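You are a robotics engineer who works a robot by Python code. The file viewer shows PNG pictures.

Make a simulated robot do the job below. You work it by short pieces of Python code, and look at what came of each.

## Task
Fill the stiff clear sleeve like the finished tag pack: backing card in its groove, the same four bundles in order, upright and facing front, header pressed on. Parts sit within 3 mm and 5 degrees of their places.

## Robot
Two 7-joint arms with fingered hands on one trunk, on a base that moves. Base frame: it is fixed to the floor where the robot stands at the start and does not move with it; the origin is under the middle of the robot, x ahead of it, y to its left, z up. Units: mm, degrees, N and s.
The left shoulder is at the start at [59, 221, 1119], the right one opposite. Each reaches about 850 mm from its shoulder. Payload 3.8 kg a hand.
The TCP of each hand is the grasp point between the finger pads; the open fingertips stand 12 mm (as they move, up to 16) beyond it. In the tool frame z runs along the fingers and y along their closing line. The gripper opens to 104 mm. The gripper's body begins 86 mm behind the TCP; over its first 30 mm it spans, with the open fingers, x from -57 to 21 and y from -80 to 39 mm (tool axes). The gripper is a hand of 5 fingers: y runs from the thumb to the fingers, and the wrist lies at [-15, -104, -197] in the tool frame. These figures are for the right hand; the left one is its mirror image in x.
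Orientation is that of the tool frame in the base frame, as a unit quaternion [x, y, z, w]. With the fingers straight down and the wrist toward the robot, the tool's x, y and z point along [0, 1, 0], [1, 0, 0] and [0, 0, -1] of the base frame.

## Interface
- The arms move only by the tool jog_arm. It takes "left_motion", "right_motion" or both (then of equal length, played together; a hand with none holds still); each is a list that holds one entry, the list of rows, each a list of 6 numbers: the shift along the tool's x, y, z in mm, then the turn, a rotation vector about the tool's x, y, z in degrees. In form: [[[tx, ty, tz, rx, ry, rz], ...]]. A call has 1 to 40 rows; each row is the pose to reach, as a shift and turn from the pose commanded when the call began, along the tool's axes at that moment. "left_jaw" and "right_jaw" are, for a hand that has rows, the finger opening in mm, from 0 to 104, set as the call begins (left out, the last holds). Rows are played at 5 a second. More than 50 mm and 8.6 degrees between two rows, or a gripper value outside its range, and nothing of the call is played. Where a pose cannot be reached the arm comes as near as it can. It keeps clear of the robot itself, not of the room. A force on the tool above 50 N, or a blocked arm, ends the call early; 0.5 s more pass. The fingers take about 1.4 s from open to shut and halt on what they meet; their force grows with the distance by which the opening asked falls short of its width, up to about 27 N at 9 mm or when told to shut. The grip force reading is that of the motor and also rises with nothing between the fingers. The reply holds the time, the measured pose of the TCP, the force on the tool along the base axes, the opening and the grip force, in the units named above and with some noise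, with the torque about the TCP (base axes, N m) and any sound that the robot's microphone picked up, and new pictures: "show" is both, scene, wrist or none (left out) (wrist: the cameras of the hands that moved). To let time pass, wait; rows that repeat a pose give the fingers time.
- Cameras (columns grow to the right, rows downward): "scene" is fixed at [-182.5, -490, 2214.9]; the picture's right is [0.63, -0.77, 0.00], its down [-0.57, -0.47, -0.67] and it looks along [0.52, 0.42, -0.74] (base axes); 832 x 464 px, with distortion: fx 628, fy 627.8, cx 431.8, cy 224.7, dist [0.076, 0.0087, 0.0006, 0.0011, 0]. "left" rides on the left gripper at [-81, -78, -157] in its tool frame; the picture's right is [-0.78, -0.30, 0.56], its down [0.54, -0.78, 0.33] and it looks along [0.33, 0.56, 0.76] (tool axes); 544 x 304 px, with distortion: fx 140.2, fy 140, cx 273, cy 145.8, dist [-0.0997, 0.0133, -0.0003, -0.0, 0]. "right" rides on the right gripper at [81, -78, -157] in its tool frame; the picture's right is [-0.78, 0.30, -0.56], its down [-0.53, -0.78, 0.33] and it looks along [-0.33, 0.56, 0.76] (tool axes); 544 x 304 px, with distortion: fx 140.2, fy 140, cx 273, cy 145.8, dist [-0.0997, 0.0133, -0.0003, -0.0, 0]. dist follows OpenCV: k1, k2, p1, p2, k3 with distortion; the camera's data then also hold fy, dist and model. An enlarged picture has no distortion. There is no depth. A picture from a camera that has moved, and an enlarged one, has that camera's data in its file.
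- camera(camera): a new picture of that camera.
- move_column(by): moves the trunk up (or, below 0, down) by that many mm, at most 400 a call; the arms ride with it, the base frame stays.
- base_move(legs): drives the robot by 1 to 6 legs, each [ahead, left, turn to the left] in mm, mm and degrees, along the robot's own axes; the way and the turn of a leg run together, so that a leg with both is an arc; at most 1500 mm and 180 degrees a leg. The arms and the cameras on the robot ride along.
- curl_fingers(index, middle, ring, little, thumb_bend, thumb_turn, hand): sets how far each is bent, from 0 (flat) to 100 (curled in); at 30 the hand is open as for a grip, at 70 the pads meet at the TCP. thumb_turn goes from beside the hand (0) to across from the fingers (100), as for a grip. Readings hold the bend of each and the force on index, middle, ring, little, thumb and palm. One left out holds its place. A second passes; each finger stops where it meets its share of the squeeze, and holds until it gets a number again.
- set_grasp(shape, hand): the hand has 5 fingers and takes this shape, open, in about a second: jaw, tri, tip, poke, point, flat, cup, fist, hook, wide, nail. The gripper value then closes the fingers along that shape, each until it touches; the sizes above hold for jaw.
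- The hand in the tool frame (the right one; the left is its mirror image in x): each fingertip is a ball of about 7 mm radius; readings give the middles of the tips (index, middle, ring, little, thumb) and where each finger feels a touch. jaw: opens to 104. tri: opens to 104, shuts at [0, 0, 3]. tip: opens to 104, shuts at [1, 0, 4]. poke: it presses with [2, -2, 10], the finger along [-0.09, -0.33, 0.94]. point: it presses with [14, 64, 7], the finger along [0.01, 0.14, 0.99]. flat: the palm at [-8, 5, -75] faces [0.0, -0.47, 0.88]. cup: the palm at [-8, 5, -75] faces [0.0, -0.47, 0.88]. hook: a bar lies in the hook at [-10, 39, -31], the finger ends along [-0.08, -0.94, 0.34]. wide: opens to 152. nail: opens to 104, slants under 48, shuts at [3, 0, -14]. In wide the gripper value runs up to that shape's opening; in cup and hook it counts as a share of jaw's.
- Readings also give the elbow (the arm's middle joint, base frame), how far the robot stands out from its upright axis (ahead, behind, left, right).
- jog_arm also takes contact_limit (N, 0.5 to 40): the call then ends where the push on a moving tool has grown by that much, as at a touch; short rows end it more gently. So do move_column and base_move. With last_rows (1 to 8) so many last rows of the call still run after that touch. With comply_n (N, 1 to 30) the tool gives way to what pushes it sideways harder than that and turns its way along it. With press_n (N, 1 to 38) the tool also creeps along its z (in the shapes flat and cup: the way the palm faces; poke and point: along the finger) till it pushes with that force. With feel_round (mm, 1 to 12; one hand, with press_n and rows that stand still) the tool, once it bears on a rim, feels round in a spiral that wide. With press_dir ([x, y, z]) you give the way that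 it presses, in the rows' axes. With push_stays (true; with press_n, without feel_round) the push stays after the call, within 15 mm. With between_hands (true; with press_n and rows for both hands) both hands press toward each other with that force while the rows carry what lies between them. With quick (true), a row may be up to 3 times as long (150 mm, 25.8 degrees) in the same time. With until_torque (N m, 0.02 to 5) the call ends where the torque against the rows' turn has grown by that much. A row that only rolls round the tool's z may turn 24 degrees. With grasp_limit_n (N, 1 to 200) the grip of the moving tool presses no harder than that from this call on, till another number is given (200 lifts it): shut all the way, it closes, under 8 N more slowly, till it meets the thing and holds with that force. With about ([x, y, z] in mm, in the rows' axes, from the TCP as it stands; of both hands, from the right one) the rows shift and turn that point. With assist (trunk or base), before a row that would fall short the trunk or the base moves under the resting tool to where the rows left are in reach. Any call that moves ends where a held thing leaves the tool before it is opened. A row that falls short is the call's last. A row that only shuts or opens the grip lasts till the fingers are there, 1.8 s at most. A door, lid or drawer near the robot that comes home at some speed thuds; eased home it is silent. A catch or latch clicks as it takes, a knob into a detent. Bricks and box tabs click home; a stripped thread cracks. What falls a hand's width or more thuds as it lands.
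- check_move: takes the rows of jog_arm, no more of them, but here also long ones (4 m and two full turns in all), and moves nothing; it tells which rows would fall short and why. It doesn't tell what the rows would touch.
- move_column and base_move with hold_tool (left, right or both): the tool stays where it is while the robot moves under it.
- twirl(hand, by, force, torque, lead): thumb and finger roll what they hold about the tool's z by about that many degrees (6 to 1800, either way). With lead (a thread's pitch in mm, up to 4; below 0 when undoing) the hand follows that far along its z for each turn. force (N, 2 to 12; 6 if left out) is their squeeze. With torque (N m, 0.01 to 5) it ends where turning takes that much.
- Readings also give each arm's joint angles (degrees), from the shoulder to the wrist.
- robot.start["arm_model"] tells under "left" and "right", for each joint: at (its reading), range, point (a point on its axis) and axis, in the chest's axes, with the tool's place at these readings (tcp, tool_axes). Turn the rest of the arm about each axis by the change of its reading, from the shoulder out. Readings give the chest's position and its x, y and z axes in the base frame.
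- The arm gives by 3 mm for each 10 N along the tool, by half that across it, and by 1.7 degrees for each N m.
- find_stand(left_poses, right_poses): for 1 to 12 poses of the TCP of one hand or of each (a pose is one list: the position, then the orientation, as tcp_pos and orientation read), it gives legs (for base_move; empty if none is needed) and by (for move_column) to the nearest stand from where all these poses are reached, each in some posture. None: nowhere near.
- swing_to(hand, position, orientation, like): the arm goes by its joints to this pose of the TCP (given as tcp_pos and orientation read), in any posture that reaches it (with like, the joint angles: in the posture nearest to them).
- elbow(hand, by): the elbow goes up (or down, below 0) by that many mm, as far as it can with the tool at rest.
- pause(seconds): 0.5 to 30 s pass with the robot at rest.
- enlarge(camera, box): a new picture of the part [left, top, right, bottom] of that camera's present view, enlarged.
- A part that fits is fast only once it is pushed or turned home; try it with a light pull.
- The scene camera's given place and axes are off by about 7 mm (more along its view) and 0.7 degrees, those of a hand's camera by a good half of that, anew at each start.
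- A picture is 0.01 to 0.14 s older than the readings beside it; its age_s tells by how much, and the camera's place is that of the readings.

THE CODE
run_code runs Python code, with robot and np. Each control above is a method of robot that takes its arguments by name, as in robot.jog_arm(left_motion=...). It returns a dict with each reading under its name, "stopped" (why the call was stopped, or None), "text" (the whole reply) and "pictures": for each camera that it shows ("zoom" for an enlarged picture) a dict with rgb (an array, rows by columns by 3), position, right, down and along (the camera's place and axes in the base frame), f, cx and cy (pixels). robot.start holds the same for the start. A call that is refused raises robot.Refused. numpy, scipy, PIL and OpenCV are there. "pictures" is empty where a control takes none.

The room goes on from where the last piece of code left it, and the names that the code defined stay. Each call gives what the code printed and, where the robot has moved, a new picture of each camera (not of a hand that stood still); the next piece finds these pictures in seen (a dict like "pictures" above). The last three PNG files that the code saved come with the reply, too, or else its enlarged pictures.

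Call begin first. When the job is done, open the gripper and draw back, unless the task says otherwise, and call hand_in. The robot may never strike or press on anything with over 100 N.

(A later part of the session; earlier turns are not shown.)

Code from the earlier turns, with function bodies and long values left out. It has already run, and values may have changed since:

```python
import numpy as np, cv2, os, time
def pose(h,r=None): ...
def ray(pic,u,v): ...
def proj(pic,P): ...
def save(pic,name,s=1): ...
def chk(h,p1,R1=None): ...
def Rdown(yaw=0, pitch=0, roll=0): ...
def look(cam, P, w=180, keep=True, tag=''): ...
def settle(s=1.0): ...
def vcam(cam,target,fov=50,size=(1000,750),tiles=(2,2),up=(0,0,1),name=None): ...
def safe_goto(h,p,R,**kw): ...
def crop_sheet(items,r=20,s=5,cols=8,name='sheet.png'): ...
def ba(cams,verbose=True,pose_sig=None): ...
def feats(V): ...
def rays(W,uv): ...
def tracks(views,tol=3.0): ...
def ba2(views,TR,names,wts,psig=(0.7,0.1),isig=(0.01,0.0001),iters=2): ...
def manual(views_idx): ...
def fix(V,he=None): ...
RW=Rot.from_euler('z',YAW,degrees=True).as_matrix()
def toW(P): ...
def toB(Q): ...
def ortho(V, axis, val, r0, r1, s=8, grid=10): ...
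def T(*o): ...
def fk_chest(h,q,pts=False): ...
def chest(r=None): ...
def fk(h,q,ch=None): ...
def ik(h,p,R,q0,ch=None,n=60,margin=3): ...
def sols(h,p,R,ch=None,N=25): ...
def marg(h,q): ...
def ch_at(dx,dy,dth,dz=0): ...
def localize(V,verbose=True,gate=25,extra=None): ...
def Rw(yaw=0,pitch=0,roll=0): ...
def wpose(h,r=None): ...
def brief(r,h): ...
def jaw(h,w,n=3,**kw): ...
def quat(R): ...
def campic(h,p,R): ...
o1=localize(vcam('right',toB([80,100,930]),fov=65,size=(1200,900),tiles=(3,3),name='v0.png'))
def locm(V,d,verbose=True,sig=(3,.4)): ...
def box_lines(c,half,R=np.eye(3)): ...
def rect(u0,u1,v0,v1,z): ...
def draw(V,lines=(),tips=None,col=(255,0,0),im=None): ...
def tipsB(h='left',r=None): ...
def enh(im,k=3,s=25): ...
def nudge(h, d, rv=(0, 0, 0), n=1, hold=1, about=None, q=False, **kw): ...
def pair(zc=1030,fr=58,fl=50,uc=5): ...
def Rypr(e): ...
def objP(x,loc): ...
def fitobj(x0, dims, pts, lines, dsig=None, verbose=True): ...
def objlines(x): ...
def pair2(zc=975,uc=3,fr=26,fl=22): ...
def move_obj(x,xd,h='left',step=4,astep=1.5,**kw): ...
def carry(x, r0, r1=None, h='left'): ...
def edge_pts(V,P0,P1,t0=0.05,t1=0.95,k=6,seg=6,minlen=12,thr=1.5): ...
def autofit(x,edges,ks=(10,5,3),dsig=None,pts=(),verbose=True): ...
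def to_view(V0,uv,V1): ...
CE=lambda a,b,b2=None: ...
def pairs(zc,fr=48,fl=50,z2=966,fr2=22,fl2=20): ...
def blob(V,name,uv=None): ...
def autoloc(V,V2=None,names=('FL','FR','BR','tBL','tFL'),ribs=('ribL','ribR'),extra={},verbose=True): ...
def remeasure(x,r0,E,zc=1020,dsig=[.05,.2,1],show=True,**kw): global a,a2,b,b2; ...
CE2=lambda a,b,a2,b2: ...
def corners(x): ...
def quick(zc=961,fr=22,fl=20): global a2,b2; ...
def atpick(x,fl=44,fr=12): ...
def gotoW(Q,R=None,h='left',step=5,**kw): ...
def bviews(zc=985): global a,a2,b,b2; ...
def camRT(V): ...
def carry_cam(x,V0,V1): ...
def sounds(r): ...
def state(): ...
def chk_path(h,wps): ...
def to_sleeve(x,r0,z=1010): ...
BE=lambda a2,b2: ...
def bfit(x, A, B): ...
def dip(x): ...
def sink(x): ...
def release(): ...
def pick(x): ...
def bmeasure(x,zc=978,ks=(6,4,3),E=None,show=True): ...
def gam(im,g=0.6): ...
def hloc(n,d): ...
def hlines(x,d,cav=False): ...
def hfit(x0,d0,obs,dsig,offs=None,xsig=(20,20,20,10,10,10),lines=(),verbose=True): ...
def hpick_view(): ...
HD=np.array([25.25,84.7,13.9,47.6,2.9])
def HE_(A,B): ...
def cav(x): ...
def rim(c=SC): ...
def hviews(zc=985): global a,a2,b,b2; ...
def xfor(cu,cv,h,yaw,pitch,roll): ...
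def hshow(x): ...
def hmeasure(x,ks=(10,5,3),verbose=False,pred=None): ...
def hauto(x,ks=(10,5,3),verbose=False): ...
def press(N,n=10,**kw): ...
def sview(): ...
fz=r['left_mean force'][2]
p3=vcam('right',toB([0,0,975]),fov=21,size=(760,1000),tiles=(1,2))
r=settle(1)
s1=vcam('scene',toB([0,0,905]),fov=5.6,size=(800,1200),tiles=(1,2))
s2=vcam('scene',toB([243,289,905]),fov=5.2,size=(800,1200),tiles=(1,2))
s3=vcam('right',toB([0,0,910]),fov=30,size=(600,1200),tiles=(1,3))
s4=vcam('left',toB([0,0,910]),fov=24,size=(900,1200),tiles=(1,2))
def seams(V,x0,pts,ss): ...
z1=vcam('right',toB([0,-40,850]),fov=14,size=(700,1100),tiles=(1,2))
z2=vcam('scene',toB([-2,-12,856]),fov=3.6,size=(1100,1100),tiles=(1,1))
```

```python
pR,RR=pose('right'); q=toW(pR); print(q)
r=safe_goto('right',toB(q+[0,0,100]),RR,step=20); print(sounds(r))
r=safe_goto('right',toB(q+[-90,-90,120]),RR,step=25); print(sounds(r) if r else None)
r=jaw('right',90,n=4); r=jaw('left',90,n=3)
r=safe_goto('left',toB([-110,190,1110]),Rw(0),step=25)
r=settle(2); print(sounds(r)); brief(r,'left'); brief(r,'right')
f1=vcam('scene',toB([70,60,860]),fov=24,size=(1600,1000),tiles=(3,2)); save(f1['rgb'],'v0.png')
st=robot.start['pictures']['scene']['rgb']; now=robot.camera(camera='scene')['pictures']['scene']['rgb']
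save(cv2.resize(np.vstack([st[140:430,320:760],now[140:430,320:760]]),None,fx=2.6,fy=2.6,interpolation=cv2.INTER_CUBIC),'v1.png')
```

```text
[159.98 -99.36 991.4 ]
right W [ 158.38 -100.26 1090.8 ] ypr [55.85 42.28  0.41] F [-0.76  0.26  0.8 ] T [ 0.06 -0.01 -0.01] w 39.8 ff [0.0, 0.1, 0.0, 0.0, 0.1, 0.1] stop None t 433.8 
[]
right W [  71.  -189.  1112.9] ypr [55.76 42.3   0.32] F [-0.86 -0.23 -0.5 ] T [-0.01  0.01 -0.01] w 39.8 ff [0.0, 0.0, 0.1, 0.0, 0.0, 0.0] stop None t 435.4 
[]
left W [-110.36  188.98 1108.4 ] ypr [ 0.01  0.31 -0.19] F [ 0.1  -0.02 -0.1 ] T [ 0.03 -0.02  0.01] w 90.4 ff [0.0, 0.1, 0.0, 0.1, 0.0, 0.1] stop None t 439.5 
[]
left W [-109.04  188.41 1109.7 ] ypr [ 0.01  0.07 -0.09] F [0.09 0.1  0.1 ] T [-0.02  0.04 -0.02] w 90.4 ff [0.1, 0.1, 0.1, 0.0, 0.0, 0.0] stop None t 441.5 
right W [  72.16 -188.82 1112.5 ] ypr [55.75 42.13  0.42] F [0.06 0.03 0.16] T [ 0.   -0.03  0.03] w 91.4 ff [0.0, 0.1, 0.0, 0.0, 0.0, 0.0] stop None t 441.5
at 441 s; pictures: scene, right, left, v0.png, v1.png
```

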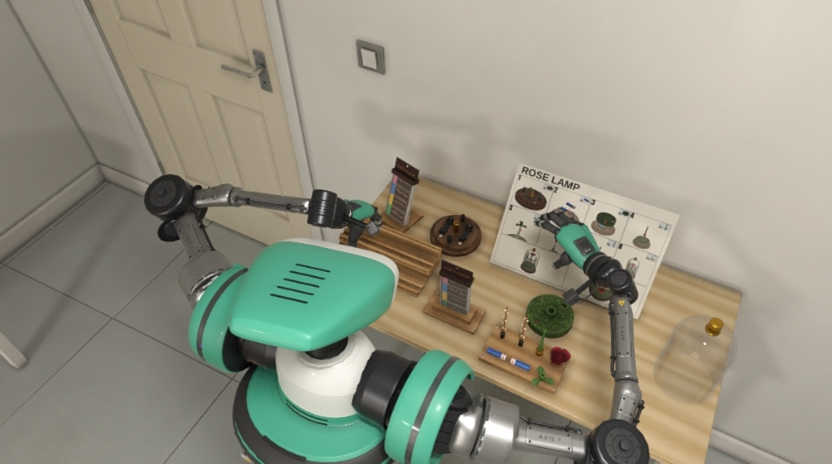

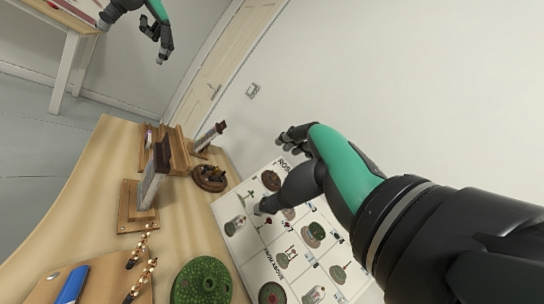

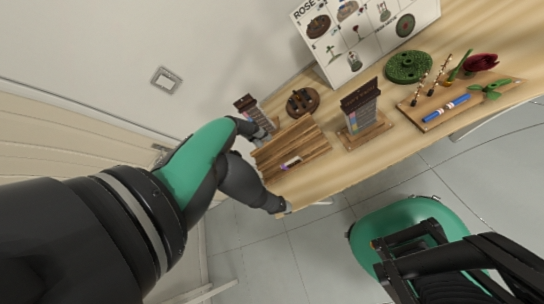

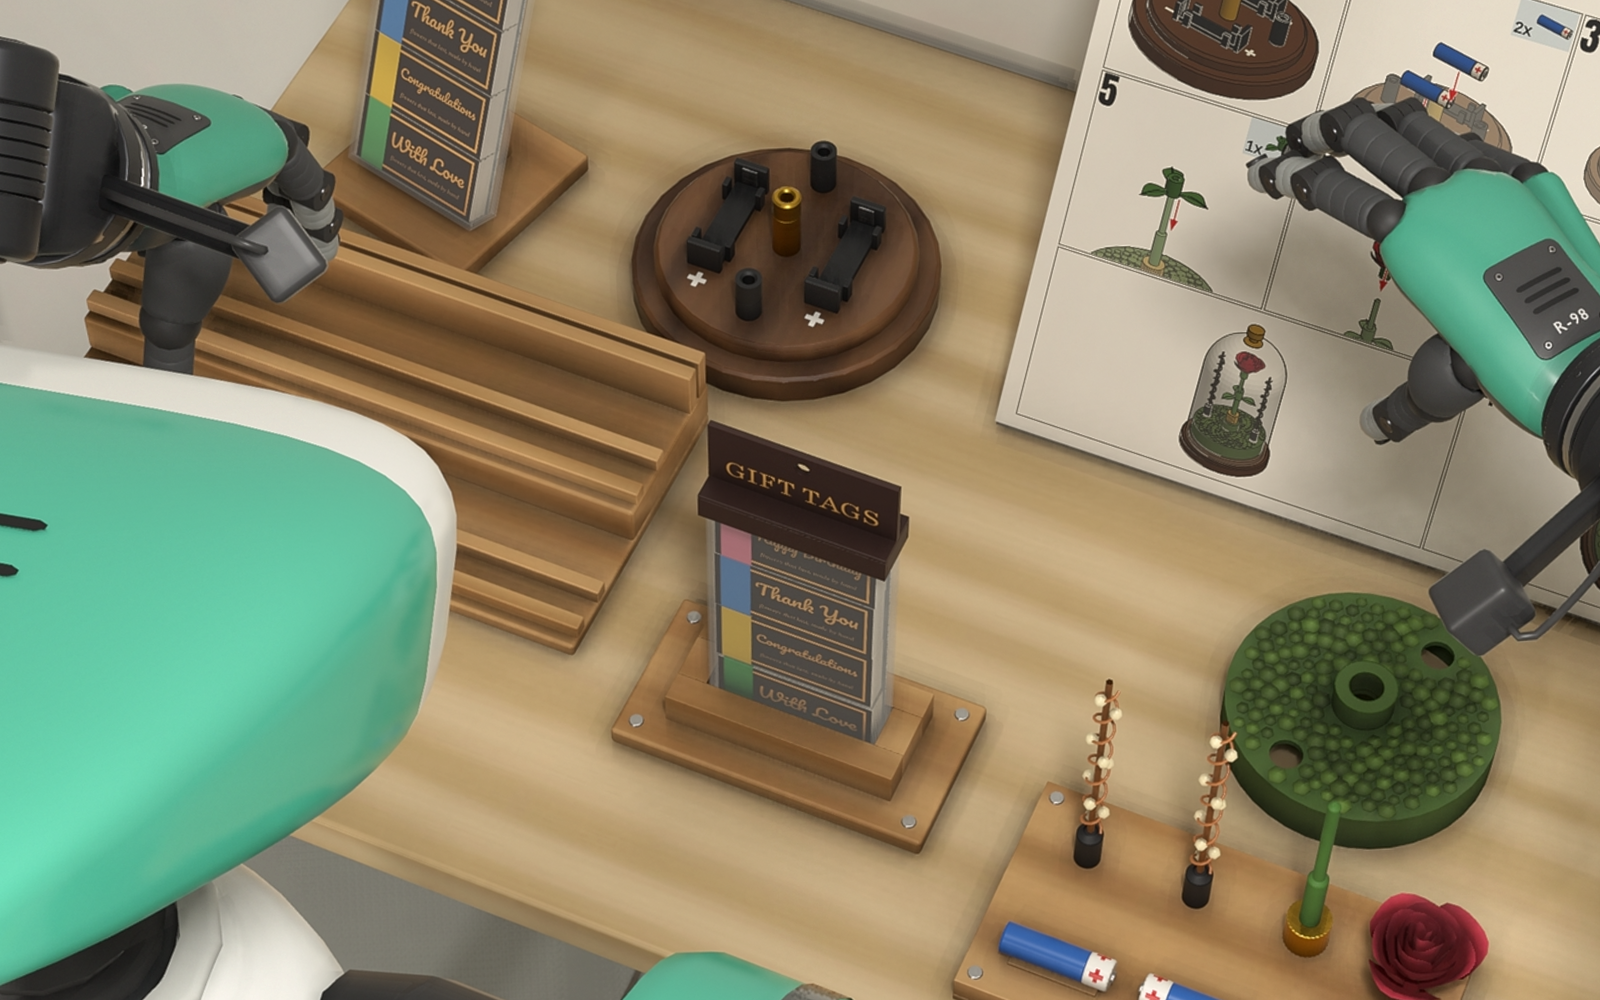

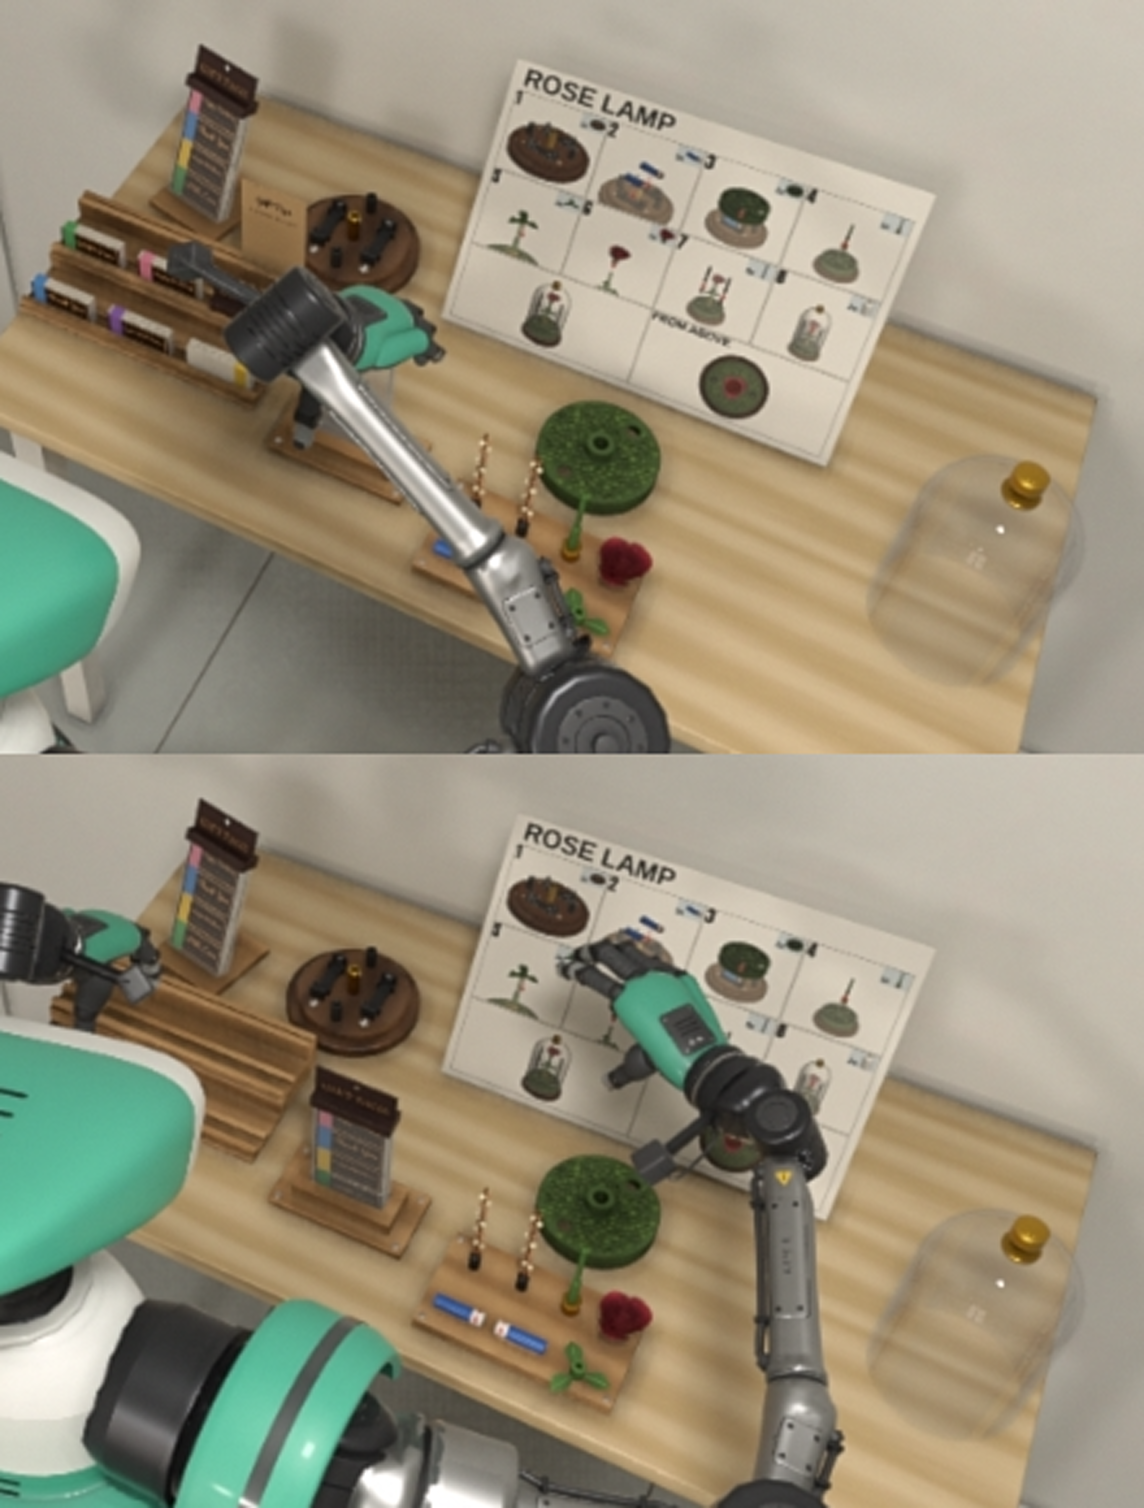

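Request:
hand_in()

```text
Handed in.
```

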